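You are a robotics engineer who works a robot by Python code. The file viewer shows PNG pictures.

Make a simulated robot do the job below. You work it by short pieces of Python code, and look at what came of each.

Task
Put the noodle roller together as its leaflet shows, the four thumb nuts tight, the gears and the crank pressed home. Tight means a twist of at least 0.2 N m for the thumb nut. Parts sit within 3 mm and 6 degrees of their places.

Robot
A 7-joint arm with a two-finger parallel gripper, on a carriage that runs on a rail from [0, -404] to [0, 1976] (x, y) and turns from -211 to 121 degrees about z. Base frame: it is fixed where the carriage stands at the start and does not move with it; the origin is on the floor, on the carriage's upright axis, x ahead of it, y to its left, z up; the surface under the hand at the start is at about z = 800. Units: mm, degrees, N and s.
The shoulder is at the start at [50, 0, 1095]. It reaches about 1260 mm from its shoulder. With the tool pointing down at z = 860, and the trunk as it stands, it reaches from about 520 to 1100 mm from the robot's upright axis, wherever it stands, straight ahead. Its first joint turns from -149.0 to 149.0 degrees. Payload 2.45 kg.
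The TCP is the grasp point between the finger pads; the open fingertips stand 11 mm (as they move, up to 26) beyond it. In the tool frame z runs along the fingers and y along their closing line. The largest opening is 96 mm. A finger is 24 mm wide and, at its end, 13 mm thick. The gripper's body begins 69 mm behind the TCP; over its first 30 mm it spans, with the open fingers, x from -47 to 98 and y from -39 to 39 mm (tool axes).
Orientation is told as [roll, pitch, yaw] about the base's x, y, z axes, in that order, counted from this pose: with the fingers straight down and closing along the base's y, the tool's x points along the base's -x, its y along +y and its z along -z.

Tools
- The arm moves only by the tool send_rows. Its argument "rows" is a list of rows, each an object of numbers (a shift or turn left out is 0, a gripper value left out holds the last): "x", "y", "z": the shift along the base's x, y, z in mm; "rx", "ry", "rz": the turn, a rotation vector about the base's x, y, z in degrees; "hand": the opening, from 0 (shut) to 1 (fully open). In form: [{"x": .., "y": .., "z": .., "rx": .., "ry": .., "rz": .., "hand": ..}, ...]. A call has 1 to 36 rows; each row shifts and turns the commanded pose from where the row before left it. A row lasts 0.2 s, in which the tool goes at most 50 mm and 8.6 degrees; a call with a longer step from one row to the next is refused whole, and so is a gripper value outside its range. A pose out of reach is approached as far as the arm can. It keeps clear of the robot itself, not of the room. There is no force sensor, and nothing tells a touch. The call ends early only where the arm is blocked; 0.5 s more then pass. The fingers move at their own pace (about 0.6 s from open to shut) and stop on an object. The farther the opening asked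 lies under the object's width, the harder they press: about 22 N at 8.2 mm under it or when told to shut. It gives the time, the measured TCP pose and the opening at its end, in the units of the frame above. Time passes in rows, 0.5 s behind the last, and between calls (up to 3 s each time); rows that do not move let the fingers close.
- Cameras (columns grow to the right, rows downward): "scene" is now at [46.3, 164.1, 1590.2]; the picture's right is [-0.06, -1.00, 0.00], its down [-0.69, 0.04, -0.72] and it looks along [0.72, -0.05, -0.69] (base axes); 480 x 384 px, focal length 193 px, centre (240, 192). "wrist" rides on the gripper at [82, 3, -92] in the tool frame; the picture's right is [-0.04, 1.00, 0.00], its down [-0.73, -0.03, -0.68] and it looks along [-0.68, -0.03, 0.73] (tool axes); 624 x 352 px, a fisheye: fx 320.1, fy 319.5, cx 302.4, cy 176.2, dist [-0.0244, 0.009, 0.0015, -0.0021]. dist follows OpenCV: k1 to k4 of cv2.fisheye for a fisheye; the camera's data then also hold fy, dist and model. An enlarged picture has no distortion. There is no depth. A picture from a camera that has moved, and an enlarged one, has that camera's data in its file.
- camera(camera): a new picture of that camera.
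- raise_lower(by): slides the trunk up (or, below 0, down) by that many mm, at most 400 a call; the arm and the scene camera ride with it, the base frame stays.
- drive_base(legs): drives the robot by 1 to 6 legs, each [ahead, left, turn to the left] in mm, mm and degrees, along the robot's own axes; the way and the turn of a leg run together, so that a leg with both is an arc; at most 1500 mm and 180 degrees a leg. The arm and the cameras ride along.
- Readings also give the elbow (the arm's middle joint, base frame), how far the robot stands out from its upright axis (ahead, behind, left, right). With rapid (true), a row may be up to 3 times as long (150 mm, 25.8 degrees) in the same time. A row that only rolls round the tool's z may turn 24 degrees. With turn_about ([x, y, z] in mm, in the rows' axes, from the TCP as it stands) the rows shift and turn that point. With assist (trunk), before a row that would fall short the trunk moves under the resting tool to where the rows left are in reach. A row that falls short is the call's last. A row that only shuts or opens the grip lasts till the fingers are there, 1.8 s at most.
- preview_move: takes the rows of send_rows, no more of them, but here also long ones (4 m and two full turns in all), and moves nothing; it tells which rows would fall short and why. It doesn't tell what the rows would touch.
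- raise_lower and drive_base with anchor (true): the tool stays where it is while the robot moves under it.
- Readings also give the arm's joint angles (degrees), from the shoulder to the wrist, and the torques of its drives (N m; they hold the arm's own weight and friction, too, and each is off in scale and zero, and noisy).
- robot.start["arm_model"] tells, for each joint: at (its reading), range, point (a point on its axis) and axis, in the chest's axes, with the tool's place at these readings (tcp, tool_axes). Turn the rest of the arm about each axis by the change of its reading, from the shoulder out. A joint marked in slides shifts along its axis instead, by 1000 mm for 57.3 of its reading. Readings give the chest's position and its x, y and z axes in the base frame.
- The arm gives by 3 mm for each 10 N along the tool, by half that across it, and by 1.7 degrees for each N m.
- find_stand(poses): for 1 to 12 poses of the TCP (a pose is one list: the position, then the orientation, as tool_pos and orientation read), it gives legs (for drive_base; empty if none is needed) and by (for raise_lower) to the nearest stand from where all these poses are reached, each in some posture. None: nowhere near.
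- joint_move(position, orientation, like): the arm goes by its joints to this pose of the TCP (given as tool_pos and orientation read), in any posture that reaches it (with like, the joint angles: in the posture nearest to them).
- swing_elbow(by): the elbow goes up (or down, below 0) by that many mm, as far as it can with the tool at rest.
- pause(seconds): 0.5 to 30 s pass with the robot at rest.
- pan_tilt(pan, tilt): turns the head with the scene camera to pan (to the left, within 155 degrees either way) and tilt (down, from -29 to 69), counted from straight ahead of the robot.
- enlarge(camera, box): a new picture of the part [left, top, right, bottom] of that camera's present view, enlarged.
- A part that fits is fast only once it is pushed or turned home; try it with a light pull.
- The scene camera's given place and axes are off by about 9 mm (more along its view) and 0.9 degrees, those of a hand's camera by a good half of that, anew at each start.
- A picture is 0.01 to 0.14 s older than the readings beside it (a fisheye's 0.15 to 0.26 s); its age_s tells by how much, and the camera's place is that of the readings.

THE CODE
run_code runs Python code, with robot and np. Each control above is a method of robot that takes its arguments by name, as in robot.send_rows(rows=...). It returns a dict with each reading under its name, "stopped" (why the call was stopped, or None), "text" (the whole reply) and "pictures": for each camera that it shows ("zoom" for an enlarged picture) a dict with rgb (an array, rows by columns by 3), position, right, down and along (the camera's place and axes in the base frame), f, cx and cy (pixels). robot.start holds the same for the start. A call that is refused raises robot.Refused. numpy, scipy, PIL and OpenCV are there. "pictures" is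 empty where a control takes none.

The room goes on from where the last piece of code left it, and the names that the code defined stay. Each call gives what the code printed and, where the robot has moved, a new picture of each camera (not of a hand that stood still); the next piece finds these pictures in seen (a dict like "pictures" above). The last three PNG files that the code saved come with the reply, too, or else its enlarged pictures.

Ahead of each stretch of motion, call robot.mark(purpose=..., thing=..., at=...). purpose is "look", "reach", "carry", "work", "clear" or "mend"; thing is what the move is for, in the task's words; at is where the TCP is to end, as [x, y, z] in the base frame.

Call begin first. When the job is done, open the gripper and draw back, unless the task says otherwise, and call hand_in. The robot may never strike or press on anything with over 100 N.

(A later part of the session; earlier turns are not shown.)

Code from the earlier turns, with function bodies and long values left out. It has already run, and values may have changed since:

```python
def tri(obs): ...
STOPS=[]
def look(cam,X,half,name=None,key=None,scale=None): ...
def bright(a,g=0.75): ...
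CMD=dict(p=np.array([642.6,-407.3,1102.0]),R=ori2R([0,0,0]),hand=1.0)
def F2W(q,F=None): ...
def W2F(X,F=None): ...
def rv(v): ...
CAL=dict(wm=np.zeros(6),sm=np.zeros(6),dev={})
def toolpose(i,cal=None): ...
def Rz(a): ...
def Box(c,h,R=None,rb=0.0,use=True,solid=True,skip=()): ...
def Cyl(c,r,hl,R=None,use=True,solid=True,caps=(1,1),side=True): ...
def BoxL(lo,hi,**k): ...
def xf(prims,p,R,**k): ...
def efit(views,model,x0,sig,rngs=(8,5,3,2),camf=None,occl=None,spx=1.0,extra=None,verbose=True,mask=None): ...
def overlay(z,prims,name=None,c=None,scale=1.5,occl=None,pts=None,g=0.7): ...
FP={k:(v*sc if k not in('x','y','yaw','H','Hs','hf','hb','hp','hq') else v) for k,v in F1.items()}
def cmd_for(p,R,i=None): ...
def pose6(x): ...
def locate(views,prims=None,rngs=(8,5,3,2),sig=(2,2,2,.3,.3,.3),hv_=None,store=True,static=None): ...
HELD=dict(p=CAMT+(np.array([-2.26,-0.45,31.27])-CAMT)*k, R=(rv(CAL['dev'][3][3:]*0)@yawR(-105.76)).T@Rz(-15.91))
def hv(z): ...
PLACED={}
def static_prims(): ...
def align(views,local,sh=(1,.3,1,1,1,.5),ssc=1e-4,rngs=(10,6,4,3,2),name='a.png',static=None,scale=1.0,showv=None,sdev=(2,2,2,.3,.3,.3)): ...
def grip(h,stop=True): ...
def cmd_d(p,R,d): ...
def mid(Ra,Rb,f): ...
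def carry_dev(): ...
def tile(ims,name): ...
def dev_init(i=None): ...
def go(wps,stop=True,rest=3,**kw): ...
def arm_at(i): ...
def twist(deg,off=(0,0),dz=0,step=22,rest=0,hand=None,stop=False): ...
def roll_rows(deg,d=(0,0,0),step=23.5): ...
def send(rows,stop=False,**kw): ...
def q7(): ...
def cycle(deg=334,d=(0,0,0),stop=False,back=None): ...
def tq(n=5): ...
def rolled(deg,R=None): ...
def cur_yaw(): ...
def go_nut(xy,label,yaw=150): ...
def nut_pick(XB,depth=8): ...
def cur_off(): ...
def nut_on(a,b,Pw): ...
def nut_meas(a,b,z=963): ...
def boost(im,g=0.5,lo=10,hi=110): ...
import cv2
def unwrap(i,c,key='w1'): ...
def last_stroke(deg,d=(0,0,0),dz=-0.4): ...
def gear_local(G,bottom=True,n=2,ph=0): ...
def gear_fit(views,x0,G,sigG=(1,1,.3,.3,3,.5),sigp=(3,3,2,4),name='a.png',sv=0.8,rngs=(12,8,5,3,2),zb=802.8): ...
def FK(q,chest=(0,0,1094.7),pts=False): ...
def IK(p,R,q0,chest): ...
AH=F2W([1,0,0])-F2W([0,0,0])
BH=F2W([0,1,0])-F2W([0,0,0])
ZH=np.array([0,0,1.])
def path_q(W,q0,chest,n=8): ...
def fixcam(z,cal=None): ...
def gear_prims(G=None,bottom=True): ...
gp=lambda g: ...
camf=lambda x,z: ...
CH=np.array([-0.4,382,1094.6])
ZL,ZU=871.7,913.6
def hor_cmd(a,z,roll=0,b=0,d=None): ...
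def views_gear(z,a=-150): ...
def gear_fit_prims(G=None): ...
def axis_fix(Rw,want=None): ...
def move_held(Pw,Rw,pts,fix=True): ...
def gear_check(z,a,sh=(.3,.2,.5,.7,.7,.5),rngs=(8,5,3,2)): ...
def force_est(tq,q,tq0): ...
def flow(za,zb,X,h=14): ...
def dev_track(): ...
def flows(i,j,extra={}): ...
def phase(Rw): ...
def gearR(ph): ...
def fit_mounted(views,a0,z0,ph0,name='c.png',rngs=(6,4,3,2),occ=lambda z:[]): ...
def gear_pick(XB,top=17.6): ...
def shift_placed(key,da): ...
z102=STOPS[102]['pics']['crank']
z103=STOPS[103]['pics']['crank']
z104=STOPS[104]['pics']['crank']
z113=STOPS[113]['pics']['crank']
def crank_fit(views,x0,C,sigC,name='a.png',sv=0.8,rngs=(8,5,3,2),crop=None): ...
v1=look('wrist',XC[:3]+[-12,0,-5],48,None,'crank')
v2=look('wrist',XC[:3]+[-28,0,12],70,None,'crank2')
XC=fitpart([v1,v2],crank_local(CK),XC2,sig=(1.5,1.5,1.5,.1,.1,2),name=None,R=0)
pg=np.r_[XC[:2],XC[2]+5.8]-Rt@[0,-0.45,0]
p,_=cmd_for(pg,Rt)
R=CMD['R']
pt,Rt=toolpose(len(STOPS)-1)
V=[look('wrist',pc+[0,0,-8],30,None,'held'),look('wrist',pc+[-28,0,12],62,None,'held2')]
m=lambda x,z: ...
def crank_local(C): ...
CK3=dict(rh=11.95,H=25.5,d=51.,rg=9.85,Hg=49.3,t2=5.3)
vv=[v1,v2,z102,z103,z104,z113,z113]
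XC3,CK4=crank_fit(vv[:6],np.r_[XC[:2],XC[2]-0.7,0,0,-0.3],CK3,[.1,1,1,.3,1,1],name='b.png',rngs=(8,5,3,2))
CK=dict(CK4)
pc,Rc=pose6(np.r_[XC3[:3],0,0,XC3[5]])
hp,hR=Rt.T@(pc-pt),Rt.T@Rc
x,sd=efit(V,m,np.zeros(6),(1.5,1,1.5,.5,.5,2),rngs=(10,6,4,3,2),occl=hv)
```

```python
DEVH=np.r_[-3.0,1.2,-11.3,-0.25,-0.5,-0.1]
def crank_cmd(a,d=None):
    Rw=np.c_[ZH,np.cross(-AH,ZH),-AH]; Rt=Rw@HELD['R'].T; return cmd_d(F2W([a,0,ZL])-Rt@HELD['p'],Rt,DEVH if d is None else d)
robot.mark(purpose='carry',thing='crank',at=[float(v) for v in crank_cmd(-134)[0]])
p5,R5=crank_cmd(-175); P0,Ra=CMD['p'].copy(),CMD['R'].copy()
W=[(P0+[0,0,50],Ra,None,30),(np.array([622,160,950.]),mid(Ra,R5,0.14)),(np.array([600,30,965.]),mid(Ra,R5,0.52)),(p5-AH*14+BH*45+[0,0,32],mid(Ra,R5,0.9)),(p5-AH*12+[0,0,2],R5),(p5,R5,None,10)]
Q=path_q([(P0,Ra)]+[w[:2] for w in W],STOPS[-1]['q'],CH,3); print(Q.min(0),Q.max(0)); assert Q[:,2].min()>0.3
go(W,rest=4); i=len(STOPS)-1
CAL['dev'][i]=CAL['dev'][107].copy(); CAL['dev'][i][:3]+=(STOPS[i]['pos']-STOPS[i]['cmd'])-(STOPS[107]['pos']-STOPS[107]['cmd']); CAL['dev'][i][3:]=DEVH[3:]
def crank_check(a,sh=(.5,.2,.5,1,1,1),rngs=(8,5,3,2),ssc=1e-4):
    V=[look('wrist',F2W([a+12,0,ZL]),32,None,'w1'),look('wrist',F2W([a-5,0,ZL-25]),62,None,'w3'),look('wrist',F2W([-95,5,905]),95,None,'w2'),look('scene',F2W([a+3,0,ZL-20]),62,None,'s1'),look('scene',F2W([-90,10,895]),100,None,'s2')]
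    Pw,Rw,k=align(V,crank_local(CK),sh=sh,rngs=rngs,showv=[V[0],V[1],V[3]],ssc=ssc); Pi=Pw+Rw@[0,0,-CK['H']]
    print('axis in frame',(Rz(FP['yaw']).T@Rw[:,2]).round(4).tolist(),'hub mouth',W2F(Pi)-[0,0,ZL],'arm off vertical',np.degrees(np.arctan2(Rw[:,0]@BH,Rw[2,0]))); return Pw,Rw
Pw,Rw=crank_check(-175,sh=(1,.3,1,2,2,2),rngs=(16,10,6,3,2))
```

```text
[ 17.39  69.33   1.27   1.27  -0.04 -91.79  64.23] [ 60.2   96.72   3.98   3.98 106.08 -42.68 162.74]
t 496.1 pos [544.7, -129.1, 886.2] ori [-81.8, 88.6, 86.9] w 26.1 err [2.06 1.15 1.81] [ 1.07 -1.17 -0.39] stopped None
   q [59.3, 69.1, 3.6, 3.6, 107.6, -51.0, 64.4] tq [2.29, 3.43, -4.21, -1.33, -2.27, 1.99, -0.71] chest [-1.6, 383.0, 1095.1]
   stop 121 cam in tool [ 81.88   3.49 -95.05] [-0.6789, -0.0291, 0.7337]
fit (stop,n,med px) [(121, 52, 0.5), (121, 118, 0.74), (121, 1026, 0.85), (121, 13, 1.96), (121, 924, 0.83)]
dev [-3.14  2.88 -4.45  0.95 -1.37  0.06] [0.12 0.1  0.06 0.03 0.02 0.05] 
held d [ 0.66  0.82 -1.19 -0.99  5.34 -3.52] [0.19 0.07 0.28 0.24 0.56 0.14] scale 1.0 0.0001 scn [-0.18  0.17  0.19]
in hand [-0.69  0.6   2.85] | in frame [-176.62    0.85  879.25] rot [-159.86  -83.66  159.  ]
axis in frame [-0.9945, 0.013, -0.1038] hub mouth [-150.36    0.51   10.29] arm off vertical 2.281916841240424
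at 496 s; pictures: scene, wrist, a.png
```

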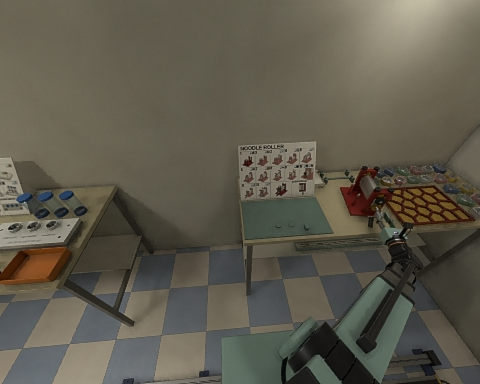

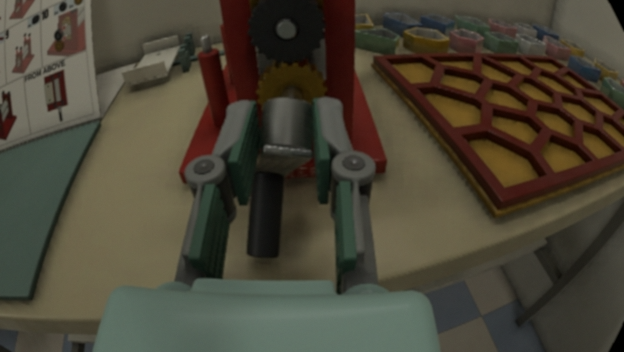

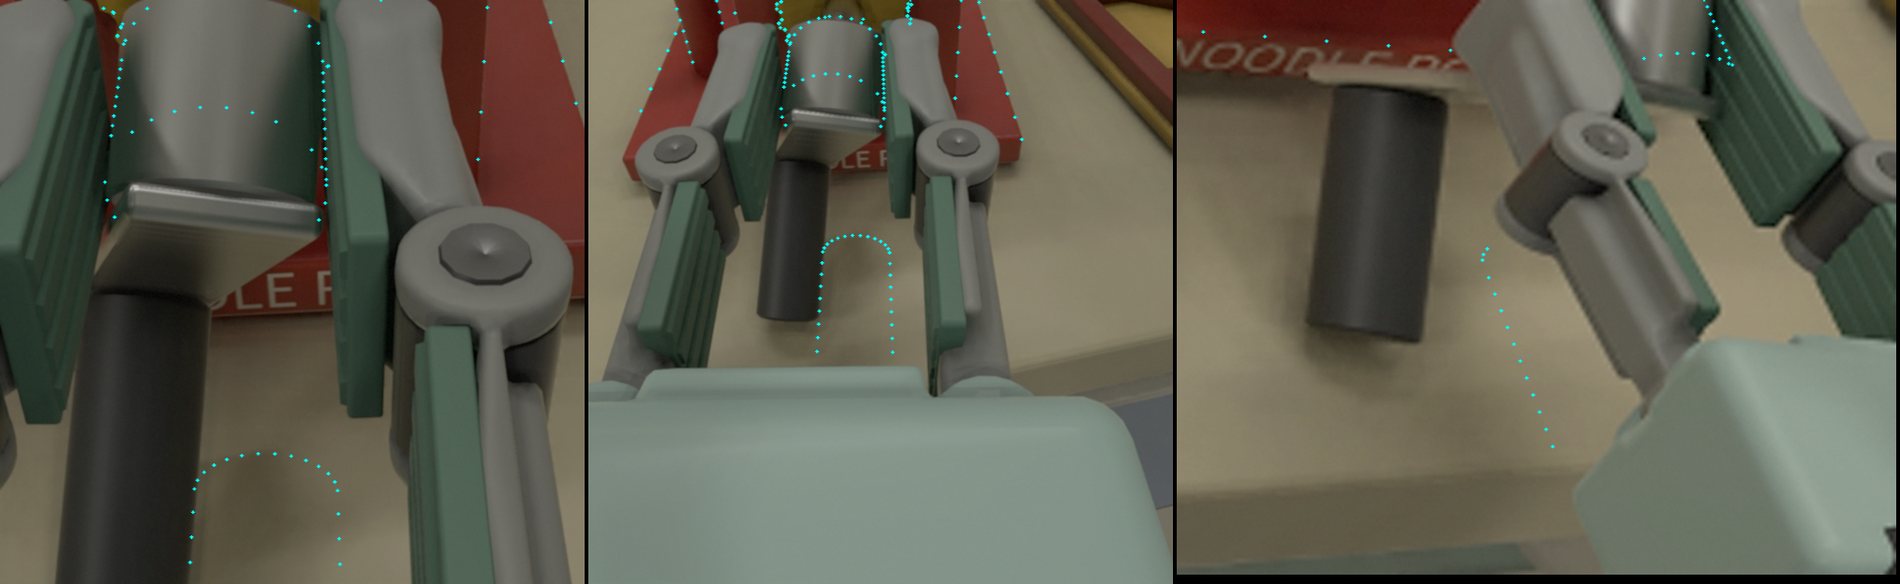

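```python
i=121; S=STOPS[i]['pics']; pt,Rt=toolpose(i)
cw=fixcam(S['w3']); cs=fixcam(S['s1']); k_=1900/(628*2+772)
def px(u,v,j): return (u/k_-628*j,v/k_) if j<2 else ((u/k_-1256)/1.6,v/k_/1.6)
Xe,e1=tri([(cw,*px(788,312,1)),(cs,*px(1366,322,2))]); Xb,e2=tri([(cw,*px(803,165,1)),(cs,*px(1392,95,2))])
print('handle end',W2F(Xe),e1,'base',W2F(Xb),e2,np.linalg.norm(Xe-Xb)); print('in tool',Rt.T@(Xe-pt),Rt.T@(Xb-pt))
print('F',force_est(STOPS[i]['tq'],STOPS[i]['q'],STOPS[105]['tq']))
va=look('wrist',F2W([-160,5,850]),60,None,'w4'); vb=look('scene',F2W([-165,5,845]),65,None,'s3')
tile([bright(va['rgb'],0.7),cv2.resize(bright(vb['rgb'],0.7),None,fx=1.6,fy=1.6,interpolation=cv2.INTER_CUBIC)],'a.png')
```

```text
handle end [-173.07   22.32  802.67] [0.33, 0.33] base [-136.2    16.43  831.6 ] [0.21, 0.21] 47.22967308699131
in tool [-77.73 -19.14   6.23] [-48.71 -14.14  43.15]
F [ -0.36  -2.22 -22.88]
at 496 s; pictures: a.png
```

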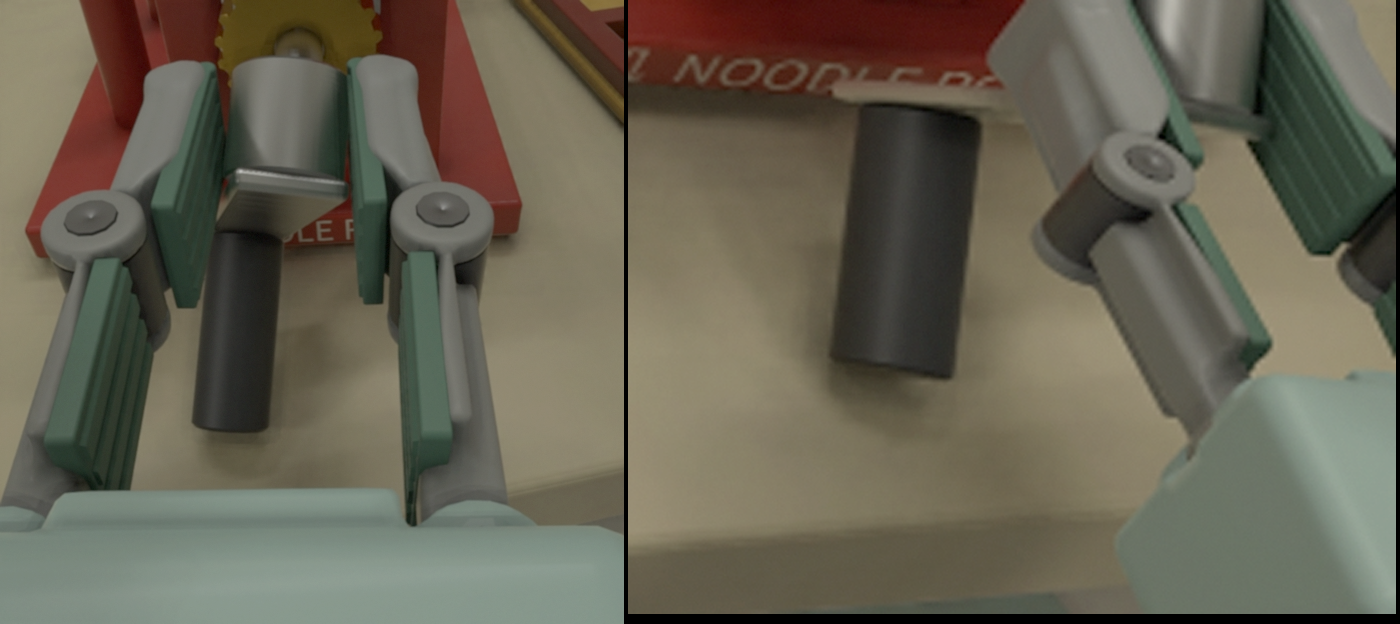

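```python
robot.mark(purpose='mend',thing='crank',at=[float(v) for v in CMD['p']+[0,0,26]-AH*14])
P0=CMD['p'].copy()
go([(P0+[0,0,10],CMD['R'],None,6),(P0+[0,0,26]-AH*14,CMD['R'],None,8)],rest=4); i=len(STOPS)-1
def dev_from(j,rot=None):
    i=len(STOPS)-1; CAL['dev'][i]=CAL['dev'][j].copy(); CAL['dev'][i][:3]+=(STOPS[i]['pos']-STOPS[i]['cmd'])-(STOPS[j]['pos']-STOPS[j]['cmd'])
    if rot is not None: CAL['dev'][i][3:]=rot
dev_from(107,DEVH[3:])
pt,Rt=toolpose(i); C0=pt+Rt@[-28,0,12]
va=look('wrist',C0,62,None,'w4'); vb=look('scene',C0,70,None,'s3')
tile([bright(va['rgb'],0.7),cv2.resize(bright(vb['rgb'],0.7),None,fx=1.6,fy=1.6,interpolation=cv2.INTER_CUBIC)],'a.png')
```

```text
t 498.4 pos [531.3, -127.4, 904.2] ori [-7.6, 89.1, 161.6] w 24.2 err [ 2.42  0.3  -6.19] [-0.04 -0.24  0.12] stopped None
   q [60.4, 70.9, 3.2, 3.2, 104.7, -51.6, 66.2] tq [1.0, 15.85, -11.53, -8.93, 1.33, -0.72, -0.02] chest [0.1, 380.8, 1094.5]
   stop 122 cam in tool [ 82.05   3.36 -93.97] [-0.6782, -0.028, 0.7344]
at 498 s; pictures: scene, wrist, a.png
```

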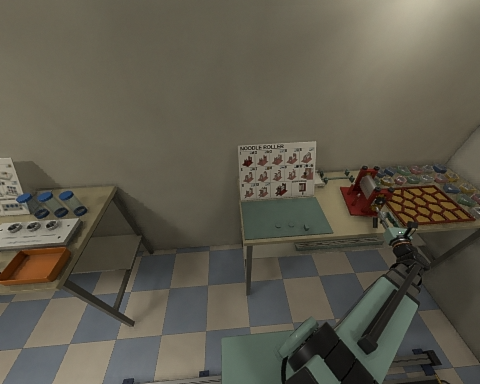

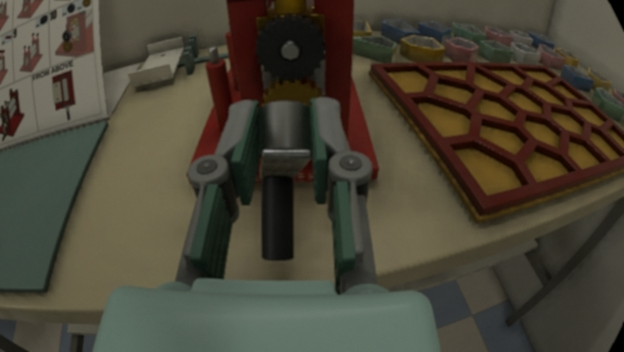

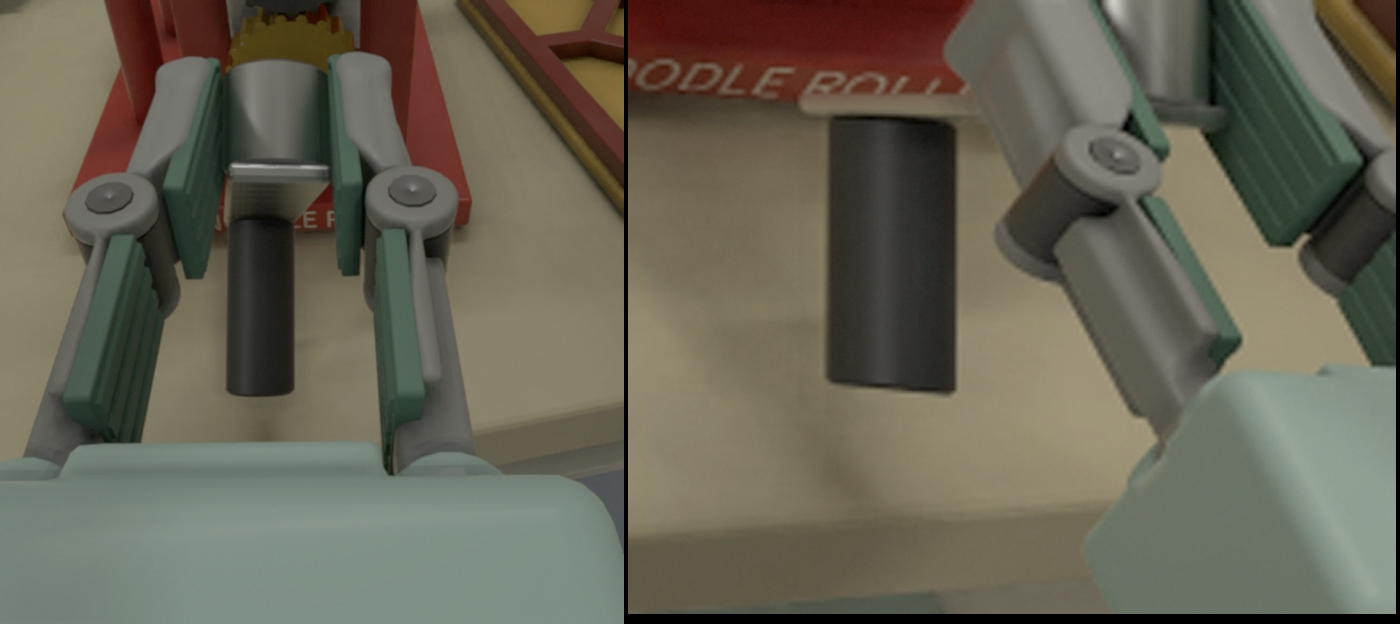

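```python
locate([look('wrist',F2W([-95,5,905]),95,None,'w2')],prims=static_prims(),rngs=(16,10,6,3,2),sig=(3,3,3,.5,.5,.5),hv_=lambda z:hv(z)+[Box(pt+Rt@[-20,0,20],[45,14,25],Rt,use=False)])
pt,Rt=toolpose(i); cw,cs=fixcam(va),fixcam(vb)
Xe,e1=tri([(cw,260,388),(cs,(891-628)/1.6,380/1.6)]); Xb,e2=tri([(cw,262,222),(cs,(893-628)/1.6,121/1.6)]); te,tb=Rt.T@(Xe-pt),Rt.T@(Xb-pt); print(te,tb,e1,e2)
zl=(te-tb)/np.linalg.norm(te-tb); xl=np.array([-zl[2],0,zl[0]]); xl=xl+np.array([0,-tb[1]/52,0]); xl-=zl*(xl@zl); xl/=np.linalg.norm(xl)
HELD['R']=np.c_[xl,np.cross(zl,xl),zl]; HELD['p']=tb+52*xl; print(HELD)
def crank_check(sh=(.5,.2,.5,1,1,1),rngs=(8,5,3,2),ssc=1e-4):
    i=len(STOPS)-1; pt,Rt=toolpose(i); P=pt+Rt@HELD['p']; R=Rt@HELD['R']
    V=[look('wrist',P+R@[0,0,-14],32,None,'w1'),look('wrist',P+R@[-28,0,5],62,None,'w3'),look('wrist',F2W([-95,5,905]),95,None,'w2'),look('scene',P+R@[-24,0,5],72,None,'s1'),look('scene',F2W([-90,10,895]),100,None,'s2')]
    Pw,Rw,k=align(V,crank_local(CK),sh=sh,rngs=rngs,showv=[V[0],V[1],V[3]],ssc=ssc); Pi=Pw+Rw@[0,0,-CK['H']]; zt=HELD['R'][:,2]
    print('axis in frame',(Rz(FP['yaw']).T@Rw[:,2]).round(4).tolist(),'hub mouth',W2F(Pi)-[0,0,ZL],'arm off vertical',np.degrees(np.arctan2(Rw[:,0]@BH,Rw[2,0])),'pitch in hand',np.degrees(np.arctan2(-zt[0],-zt[2]))); return Pw,Rw
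Pw,Rw=crank_check(sh=(3,1,3,3,3,3),rngs=(20,12,8,5,3,2))
```

```text
fit (stop,n,med px) [(122, 776, 0.61)]
dev 122 [ -3.28   3.6  -11.71  -0.2   -0.48  -0.06] +- [0.18 0.11 0.09 0.04 0.03 0.05] read [ 2.42  0.3  -6.19]
[-80.8  -10.41   5.67] [-50.9   -9.33  43.48] [0.51, 0.51] [0.3, 0.3]
{'p': array([-10.88,  -0.15,  11.57]), 'R': array([[ 0.77,  0.15, -0.62],
       [ 0.18, -0.98, -0.02],
       [-0.61, -0.09, -0.78]])}
fit (stop,n,med px) [(122, 160, 0.74), (122, 245, 0.64), (122, 1002, 0.72), (122, 115, 0.7), (122, 957, 0.77)]
dev [ -1.85   2.31 -12.07  -0.28  -0.52   0.36] [0.1  0.08 0.08 0.03 0.03 0.04] 
held d [-0.56 -0.62 -2.15  0.11  0.88 -0.65] [0.07 0.05 0.12 0.16 0.09 0.04] scale 1.0 0.0001 scn [-0.13  0.15  0.14]
in hand [-11.44  -0.77   9.42] | in frame [-182.78    1.88  886.79] rot [ 167.44  -50.21 -164.83]
axis in frame [-0.7808, 0.0137, -0.6246] hub mouth [-162.17    1.51   31.59] arm off vertical -12.290895313270614 pitch in hand 39.225886179739724
at 498 s; pictures: a.png
```

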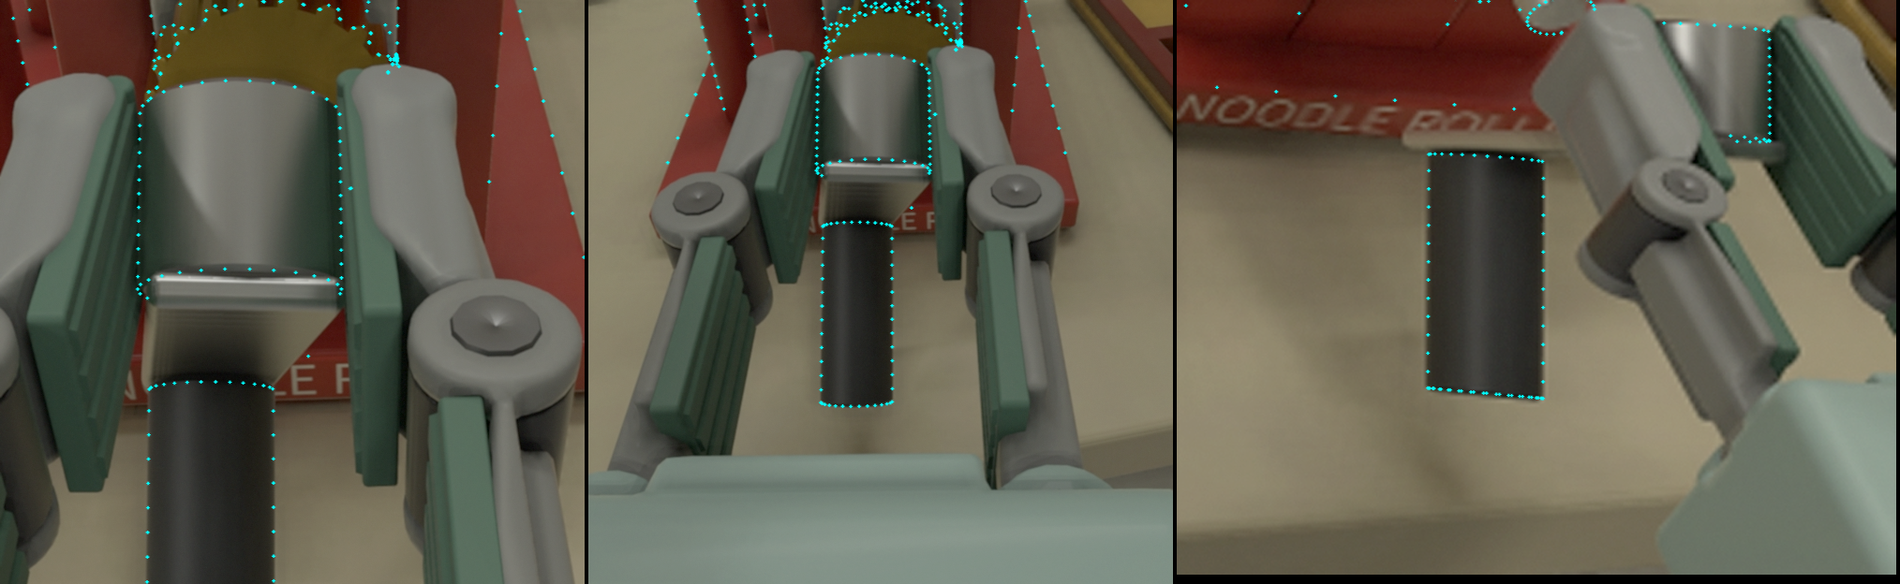

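```python
RCW=np.c_[ZH,np.cross(-AH,ZH),-AH]
def crank_goto(Pmouth,Rwant=None,d=None):
    i=len(STOPS)-1; d=CAL['dev'][i] if d is None else d
    Rw=RCW if Rwant is None else Rwant; Rt=Rw@HELD['R'].T; P=np.array(Pmouth)-Rw@[0,0,-CK['H']]
    return cmd_d(P-Rt@HELD['p'],Rt,d)
H122=dict(HELD)
p,R=crank_goto(F2W([-155,0,ZL+19])); P0,Ra=CMD['p'].copy(),CMD['R'].copy()
hc=HELD['p']+HELD['R']@[0,0,-15.8]; c0,c1=P0+Ra@hc,p+R@hc
W=[(c0+(c1-c0)*f-mid(Ra,R,f)@hc,mid(Ra,R,f)) for f in (0.33,0.66,1)]
Q=path_q([(P0,Ra)]+[w[:2] for w in W],STOPS[-1]['q'],CH,2); print(Q.round(1), W2F(c0),W2F(c1))
assert Q[:,2].min()>0.2
go(W,rest=4,wmax=6); dev_from(122)
pt,Rt=toolpose(len(STOPS)-1); C0=pt+Rt@[-28,0,12]
va=look('wrist',C0,62,None,'w4'); vb=look('scene',C0,70,None,'s3')
tile([bright(va['rgb'],0.7),cv2.resize(bright(vb['rgb'],0.7),None,fx=1.6,fy=1.6,interpolation=cv2.INTER_CUBIC)],'a.png')
```

```text
[[ 60.   74.    2.9   2.9  94.2 -48.2  73.7]
 [ 59.4  76.5   2.8   2.8  83.6 -45.8  81.4]
 [ 58.4  79.    2.7   2.7  72.3 -44.6  89.8]
 [ 57.3  81.5   2.8   2.8  60.6 -44.5  98.6]
 [ 55.9  83.8   2.9   2.9  48.9 -45.8 107.2]
 [ 54.3  86.    3.1   3.1  38.1 -48.2 115.1]] [-168.22   -0.41  908.52] [-163.52   -1.99  902.61]
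t 501.1 pos [541.6, -129.5, 912.5] ori [14.5, 49.6, -179.1] w 24.2 err [ 2.15 -0.47 -5.  ] [ 0.12 -0.47 -0.2 ] stopped None
   q [54.4, 85.3, 3.1, 3.1, 38.6, -47.4, 114.7] tq [1.93, 16.68, -1.1, -2.33, 0.88, 0.75, -0.14] chest [0.1, 380.8, 1094.5]
   stop 123 cam in tool [ 80.79   3.34 -92.65] [-0.6802, -0.0256, 0.7325]
at 501 s; pictures: scene, wrist, a.png
```

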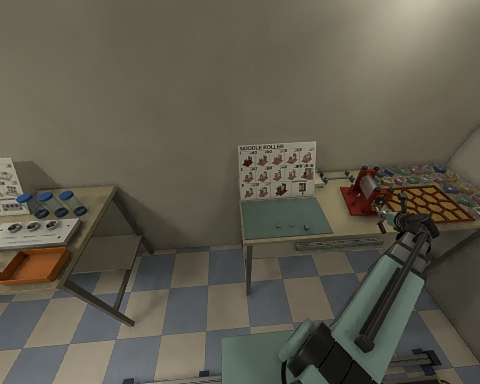

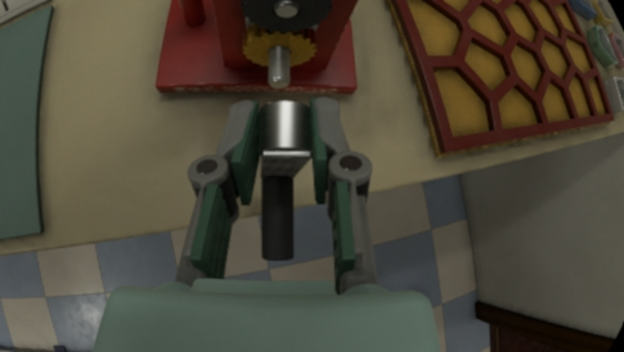

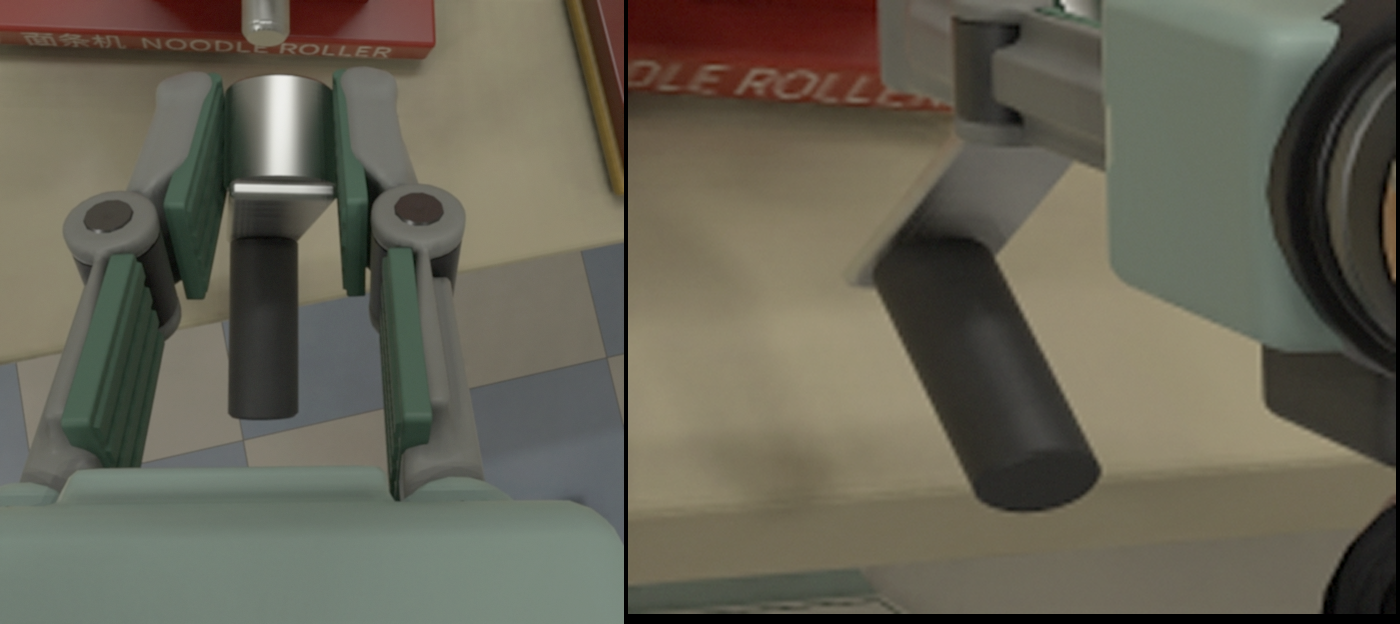

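```python
def crank_check(sh=(.5,.2,.5,1,1,1),rngs=(8,5,3,2),ssc=1e-4):
    i=len(STOPS)-1; pt,Rt=toolpose(i); P=pt+Rt@HELD['p']; R=Rt@HELD['R']
    V=[look('wrist',P+R@[0,0,-24],40,None,'w1'),look('wrist',P+R@[-28,0,5],62,None,'w3'),look('wrist',F2W([-95,10,850]),115,None,'w2'),look('scene',P+R@[-20,0,-5],80,None,'s1'),look('scene',F2W([-90,10,895]),100,None,'s2')]
    Pw,Rw,k=align(V,crank_local(CK),sh=sh,rngs=rngs,showv=[V[0],V[2],V[3]],ssc=ssc); Pi=Pw+Rw@[0,0,-CK['H']]; zt=HELD['R'][:,2]
    print('axis in frame',(Rz(FP['yaw']).T@Rw[:,2]).round(4).tolist(),'hub mouth',W2F(Pi)-[0,0,ZL],'arm off vertical',np.degrees(np.arctan2(Rw[:,0]@BH,Rw[2,0])),'pitch in hand',np.degrees(np.arctan2(-zt[0],-zt[2]))); return Pw,Rw
Pw,Rw=crank_check(sh=(.7,.3,.7,1,2,1),rngs=(16,10,6,3,2))
```

```text
fit (stop,n,med px) [(123, 184, 0.69), (123, 138, 0.39), (123, 858, 0.72), (123, 118, 0.51), (123, 907, 0.79)]
dev [-1.69  1.24 -9.43 -0.14 -0.71 -0.02] [0.07 0.07 0.08 0.05 0.05 0.04] 
held d [-0.02  0.01 -0.05 -0.1   0.09 -0.  ] [0.07 0.05 0.13 0.16 0.11 0.04] scale 1.0 0.0001 scn [-0.18  0.2   0.2 ]
in hand [-11.46  -0.77   9.37] | in frame [-181.07   -0.98  893.35] rot [ 156.29  -89.72 -156.74]
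axis in frame [-1.0, 0.0077, -0.0045] hub mouth [-154.67   -1.18   21.77] arm off vertical -0.1111856804217847 pitch in hand 39.31652079367232
at 501 s; pictures: a.png
```

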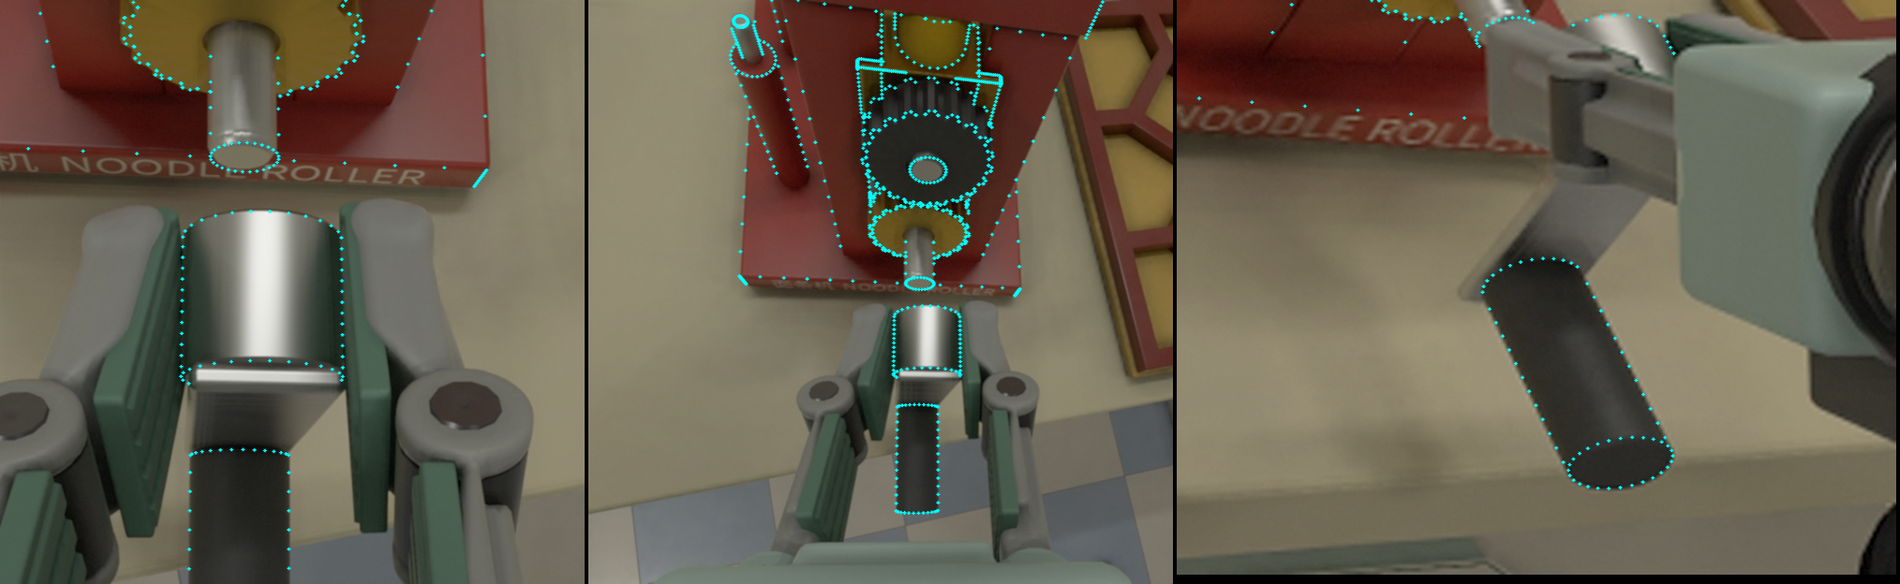

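```python
CAL['sm'][3:]+=[-0.18,0.2,0.2]
robot.mark(purpose='carry',thing='crank',at=[float(v) for v in crank_goto(F2W([-110,0,ZL]))[0]])
def mouth(Pw,Rw): return Pw+Rw@[0,0,-CK['H']]
def move_mouth(Pw,Rw,pts,fix=False):
    Rd=axis_fix(Rw) if fix else np.eye(3); arm=CMD['R']@(HELD['p']+HELD['R']@[0,0,-CK['H']]); R=Rd@CMD['R']; M=mouth(Pw,Rw)
    go([(CMD['p']+(F2W(p_[:3])-M)+arm-Rd@arm,R,None,p_[3]) for p_ in pts]); carry_dev()
move_mouth(Pw,Rw,[(-147,0,ZL+1,8),(-141,0,ZL,4),(-135,0,ZL,3)],fix=True)
Pw,Rw=crank_check(sh=(.3,.2,.3,.5,1,.5),rngs=(12,8,5,3,2))
```

```text
t 503.6 pos [560.9, -131.8, 889.9] ori [14.6, 48.9, -178.5] w 24.2 err [ 1.88 -0.14 -5.95] [-0.   -0.02 -0.12] stopped None
   q [53.0, 83.4, 3.6, 3.6, 38.6, -45.6, 114.4] tq [0.58, 18.02, -2.09, -1.99, 0.82, 0.86, -0.01] chest [0.1, 380.8, 1094.5]
   stop 124 cam in tool [ 81.32   2.74 -91.75] [-0.6773, -0.0293, 0.7352]
fit (stop,n,med px) [(124, 221, 0.62), (124, 154, 0.45), (124, 842, 0.69), (124, 123, 0.48), (124, 874, 0.81)]
dev [ -1.3    1.39 -10.19  -0.31  -0.36   0.28] [0.05 0.05 0.07 0.04 0.04 0.04] 
held d [ 0.05  0.01 -0.03 -0.02  0.08 -0.03] [0.07 0.05 0.12 0.16 0.11 0.04] scale 1.0 0.0001 scn [-0.12  0.14  0.14]
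in hand [-11.4   -0.76   9.34] | in frame [-161.11    0.16  871.01] rot [-33.61 -89.71  33.92]
axis in frame [-1.0, -0.0055, 0.0042] hub mouth [-134.71    0.3    -0.8 ] arm off vertical 0.16213815457930925 pitch in hand 39.39336446017685
at 504 s; pictures: scene, wrist, a.png
```

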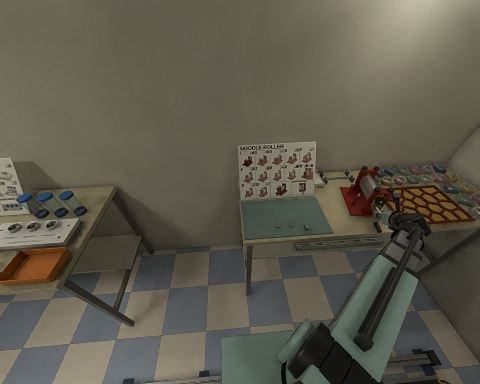

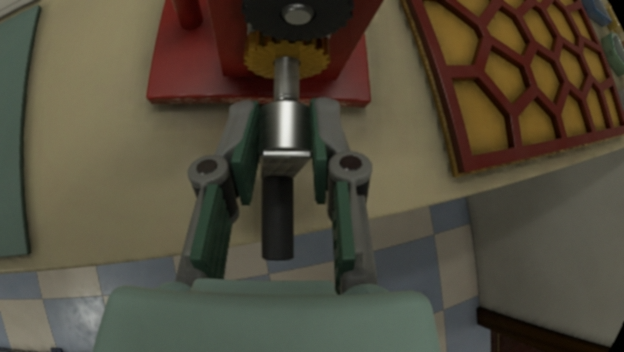

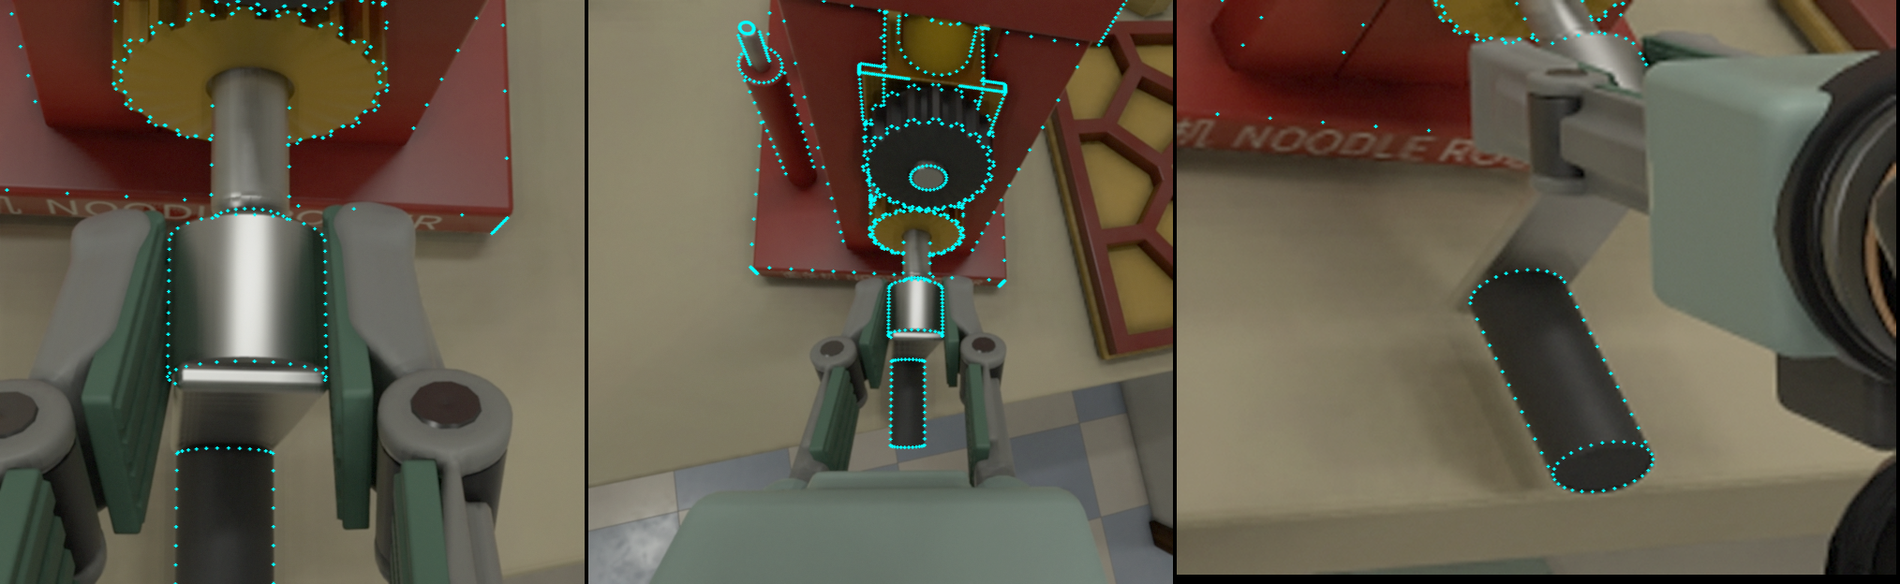

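```python
TQ0=np.mean([STOPS[i]['tq'] for i in (123,124)],0)
move_mouth(Pw,Rw,[(-133.3,0.2,ZL-0.2,1.2),(-128.5,0.2,ZL-0.2,1.4),(-123.5,0.2,ZL-0.2,2)])
print('F',force_est(STOPS[-1]['tq'],STOPS[-1]['q'],TQ0))
Pw,Rw=crank_check(sh=(.5,.2,.5,.5,2,.5),rngs=(12,8,5,3,2))
```

```text
t 506.3 pos [571.9, -133.2, 890.3] ori [14.6, 48.9, -178.5] w 24.2 err [ 1.87  0.6  -6.16] [-0.   -0.02 -0.12] stopped None
   q [52.3, 83.6, 3.8, 3.8, 38.0, -45.3, 115.3] tq [0.98, 16.73, -2.73, -2.66, 0.79, 0.61, -0.02] chest [0.1, 380.7, 1094.5]
   stop 125 cam in tool [ 80.88   3.79 -93.57] [-0.6781, -0.0277, 0.7345]
F [-0.53  0.64 -0.56]
fit (stop,n,med px) [(125, 289, 0.76), (125, 196, 0.6), (125, 841, 0.72), (125, 160, 0.7), (125, 844, 0.87)]
dev [-2.11  1.74 -9.84 -0.25 -0.35  0.23] [0.04 0.04 0.07 0.04 0.04 0.03] 
held d [-0.05 -0.04  0.1  -0.06 -0.01 -0.  ] [0.08 0.05 0.14 0.15 0.11 0.04] scale 1.0 0.0001 scn [-0.09  0.11  0.11]
in hand [-11.46  -0.8    9.44] | in frame [-150.72    0.29  871.84] rot [-29.26 -89.7   29.47]
axis in frame [-1.0, -0.0038, 0.0045] hub mouth [-124.31    0.39    0.02] arm off vertical 0.14586869481528944 pitch in hand 39.38856335219714
at 506 s; pictures: scene, wrist, a.png
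```

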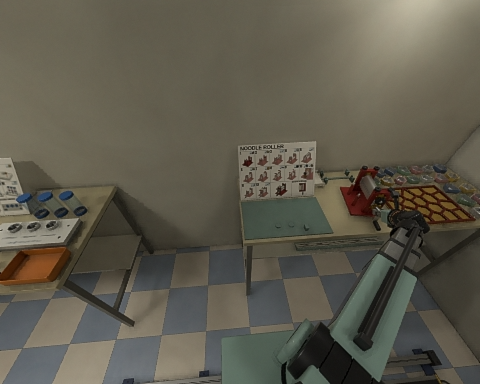

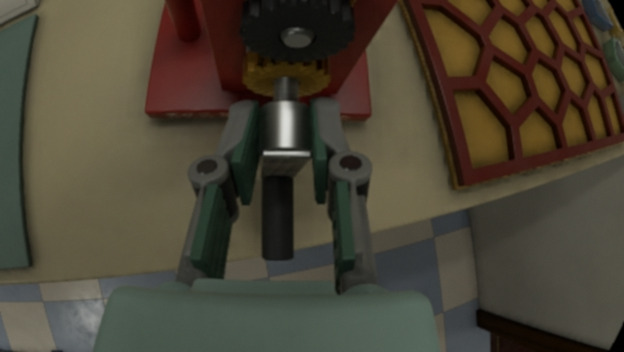

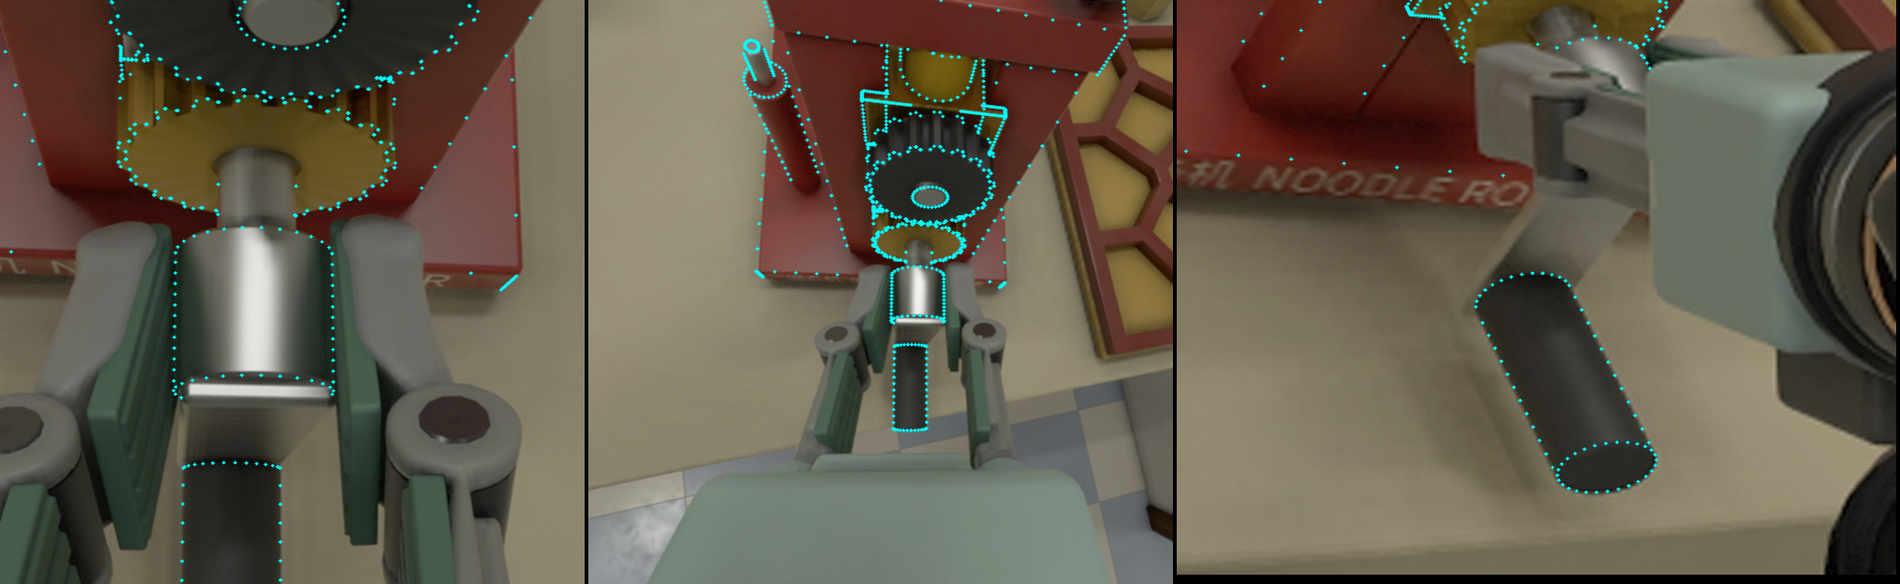

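```python
move_mouth(Pw,Rw,[(-117,0.39,ZL,4),(-113,0.39,ZL,2)])
print('F',force_est(STOPS[-1]['tq'],STOPS[-1]['q'],TQ0))
Pw,Rw=crank_check(sh=(.5,.2,.5,.5,2,.5),rngs=(12,8,5,3,2))
```

```text
t 508.2 pos [580.7, -135.2, 891.6] ori [14.6, 48.9, -178.7] w 24.2 err [-0.45  0.66 -4.83] [-0.   -0.02 -0.32] stopped None
   q [51.6, 83.6, 4.0, 4.0, 37.3, -44.9, 116.3] tq [-0.75, 18.33, -1.75, -1.28, 1.14, 0.47, -0.15] chest [-0.1, 380.7, 1094.5]
   stop 126 cam in tool [ 81.74   1.85 -90.38] [-0.6781, -0.0284, 0.7345]
F [1.86 2.19 0.04]
fit (stop,n,med px) [(126, 229, 0.83), (126, 195, 0.57), (126, 743, 0.6), (126, 157, 0.62), (126, 817, 0.85)]
dev [-2.75  2.71 -9.37  0.13 -0.13 -0.17] [0.04 0.04 0.07 0.04 0.04 0.03] 
held d [-0.17  0.05  0.29  0.09 -0.26  0.02] [0.08 0.05 0.14 0.16 0.12 0.05] scale 1.0 0.0001 scn [ 0.03 -0.02 -0.02]
in hand [-11.64  -0.75   9.73] | in frame [-140.19    1.12  871.98] rot [ 17.61 -89.15 -17.77]
axis in frame [-0.9999, 0.0028, 0.0142] hub mouth [-113.79    1.04   -0.1 ] arm off vertical -0.25982413773342455 pitch in hand 39.12616955645377
at 508 s; pictures: scene, wrist, a.png
```

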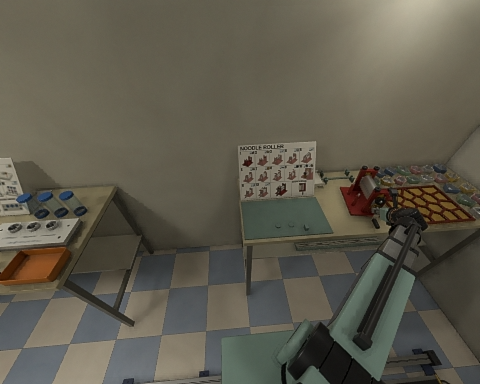

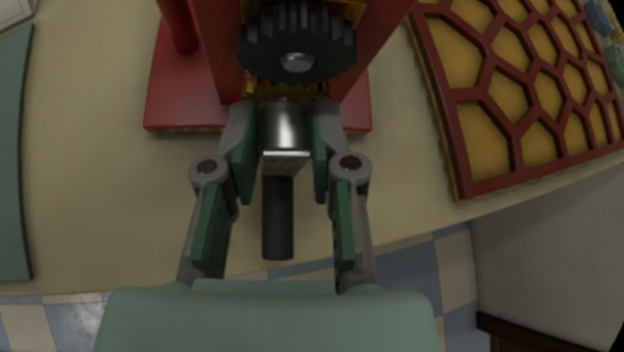

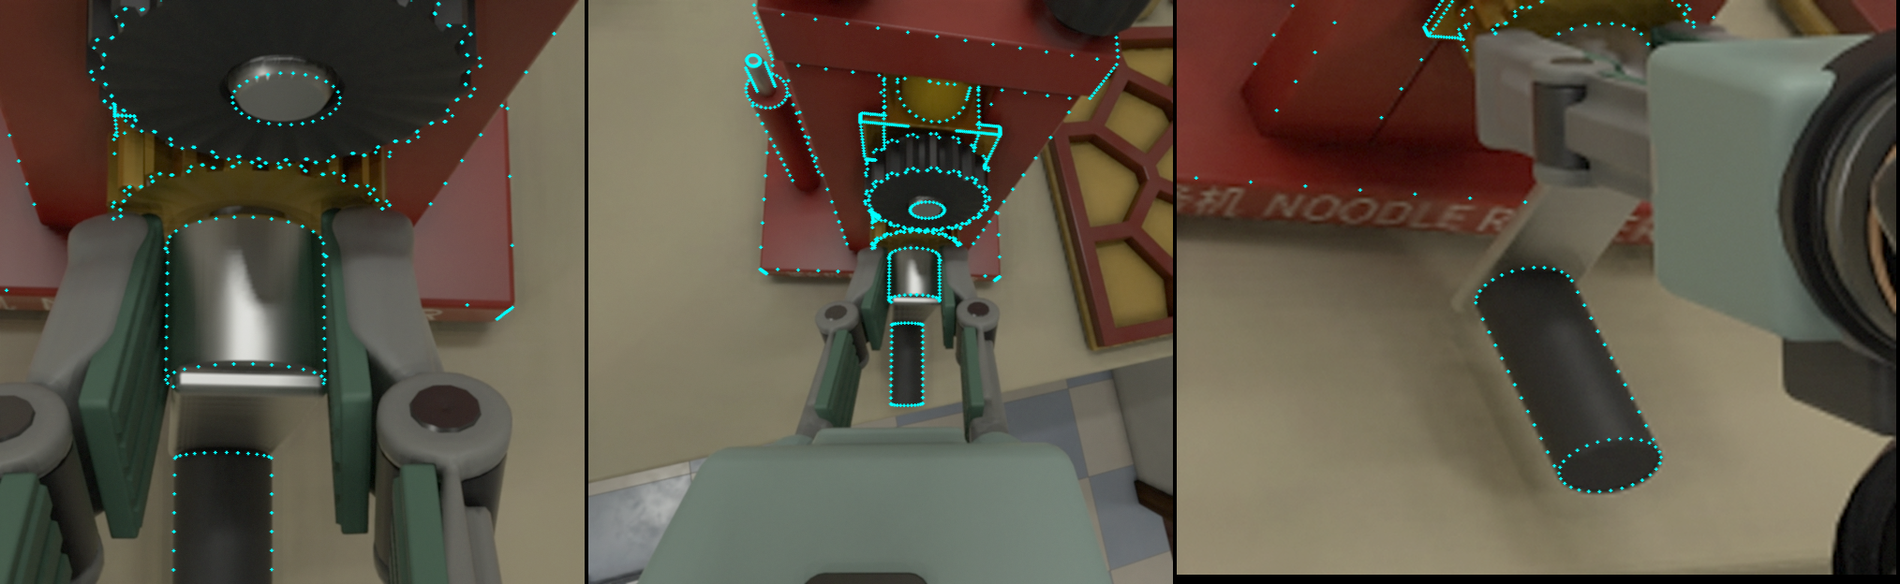

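```python
robot.mark(purpose='work',thing='crank',at=[float(v) for v in CMD['p']+AH*4])
P0,Ra=CMD['p'].copy(),CMD['R'].copy(); hc=HELD['p']+HELD['R']@[0,0,-15.8]; c0=P0+Ra@hc
ty=Ra[:,1]; sgn=1 if (rv(ty*10)@Ra[:,2])[2]>Ra[2,2] else -1
W=[(c0+np.array([0,0,1.4])*f-BH*0.5*f-rv(ty*sgn*30*f)@Ra@hc,rv(ty*sgn*30*f)@Ra) for f in (0.25,0.5,0.75,1)]
Q=path_q([(P0,Ra)]+[w[:2] for w in W],STOPS[-1]['q'],CH,1); print(Q.round(1),W[-1][1])
go(W,rest=3,wmax=5); dev_from(126); CAL['dev'][len(STOPS)-1][2]-=1.5
Rl=rv(np.array([0,-sgn*30.,0])); HELD['p']=hc+Rl@(HELD['p']-hc); HELD['R']=Rl@HELD['R']
print('F',force_est(STOPS[-1]['tq'],STOPS[-1]['q'],0.25*TQ0+0.75*STOPS[122]['tq']))
Pw,Rw=crank_check(sh=(1,.3,1,1,2,2),rngs=(16,10,6,3,2))
```

```text
[[ 53.   81.8   3.8   3.8  50.  -42.2 105. ]
 [ 54.4  79.1   3.7   3.7  64.4 -40.8  92.1]
 [ 55.6  76.4   3.8   3.8  79.  -41.6  79. ]
 [ 56.5  73.6   3.9   3.9  92.3 -44.4  67.1]] [[ 0.2  -0.16  0.97]
 [ 0.13 -0.97 -0.19]
 [ 0.97  0.17 -0.17]]
t 510.5 pos [579.5, -136.7, 880.9] ori [43.4, 75.8, -147.1] w 24.2 err [ 4.26  0.35 -7.14] [-0.13  0.24 -0.17] stopped None
   q [56.5, 73.0, 4.0, 4.0, 92.9, -44.0, 66.2] tq [1.46, 18.27, -11.95, -9.31, 1.82, -0.57, -0.16] chest [0.4, 380.6, 1094.5]
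   stop 127 cam in tool [ 82.03   5.11 -94.91] [-0.6783, -0.0275, 0.7343]
F [-1.62  0.27  4.01]
fit (stop,n,med px) [(127, 188, 0.68), (127, 127, 0.35), (127, 736, 0.63), (127, 130, 0.51), (127, 843, 0.87)]
dev [ -1.29   1.52 -12.13   0.04   0.08   0.21] [0.09 0.06 0.08 0.04 0.09 0.05] 
held d [-0.03  0.17 -0.13 -0.21  4.06 -3.53] [0.09 0.07 0.17 0.2  0.19 0.1 ] scale 1.0 0.0001 scn [ 0.07 -0.07 -0.06]
in hand [-4.2  -0.58  6.26] | in frame [-138.69   -0.47  870.64] rot [-131.69  -85.53  132.96]
axis in frame [-0.9984, -0.0238, -0.0518] hub mouth [-112.33    0.15    0.31] arm off vertical 3.2736806610300726 pitch in hand 13.228992766590332
at 511 s; pictures: scene, wrist, a.png
```

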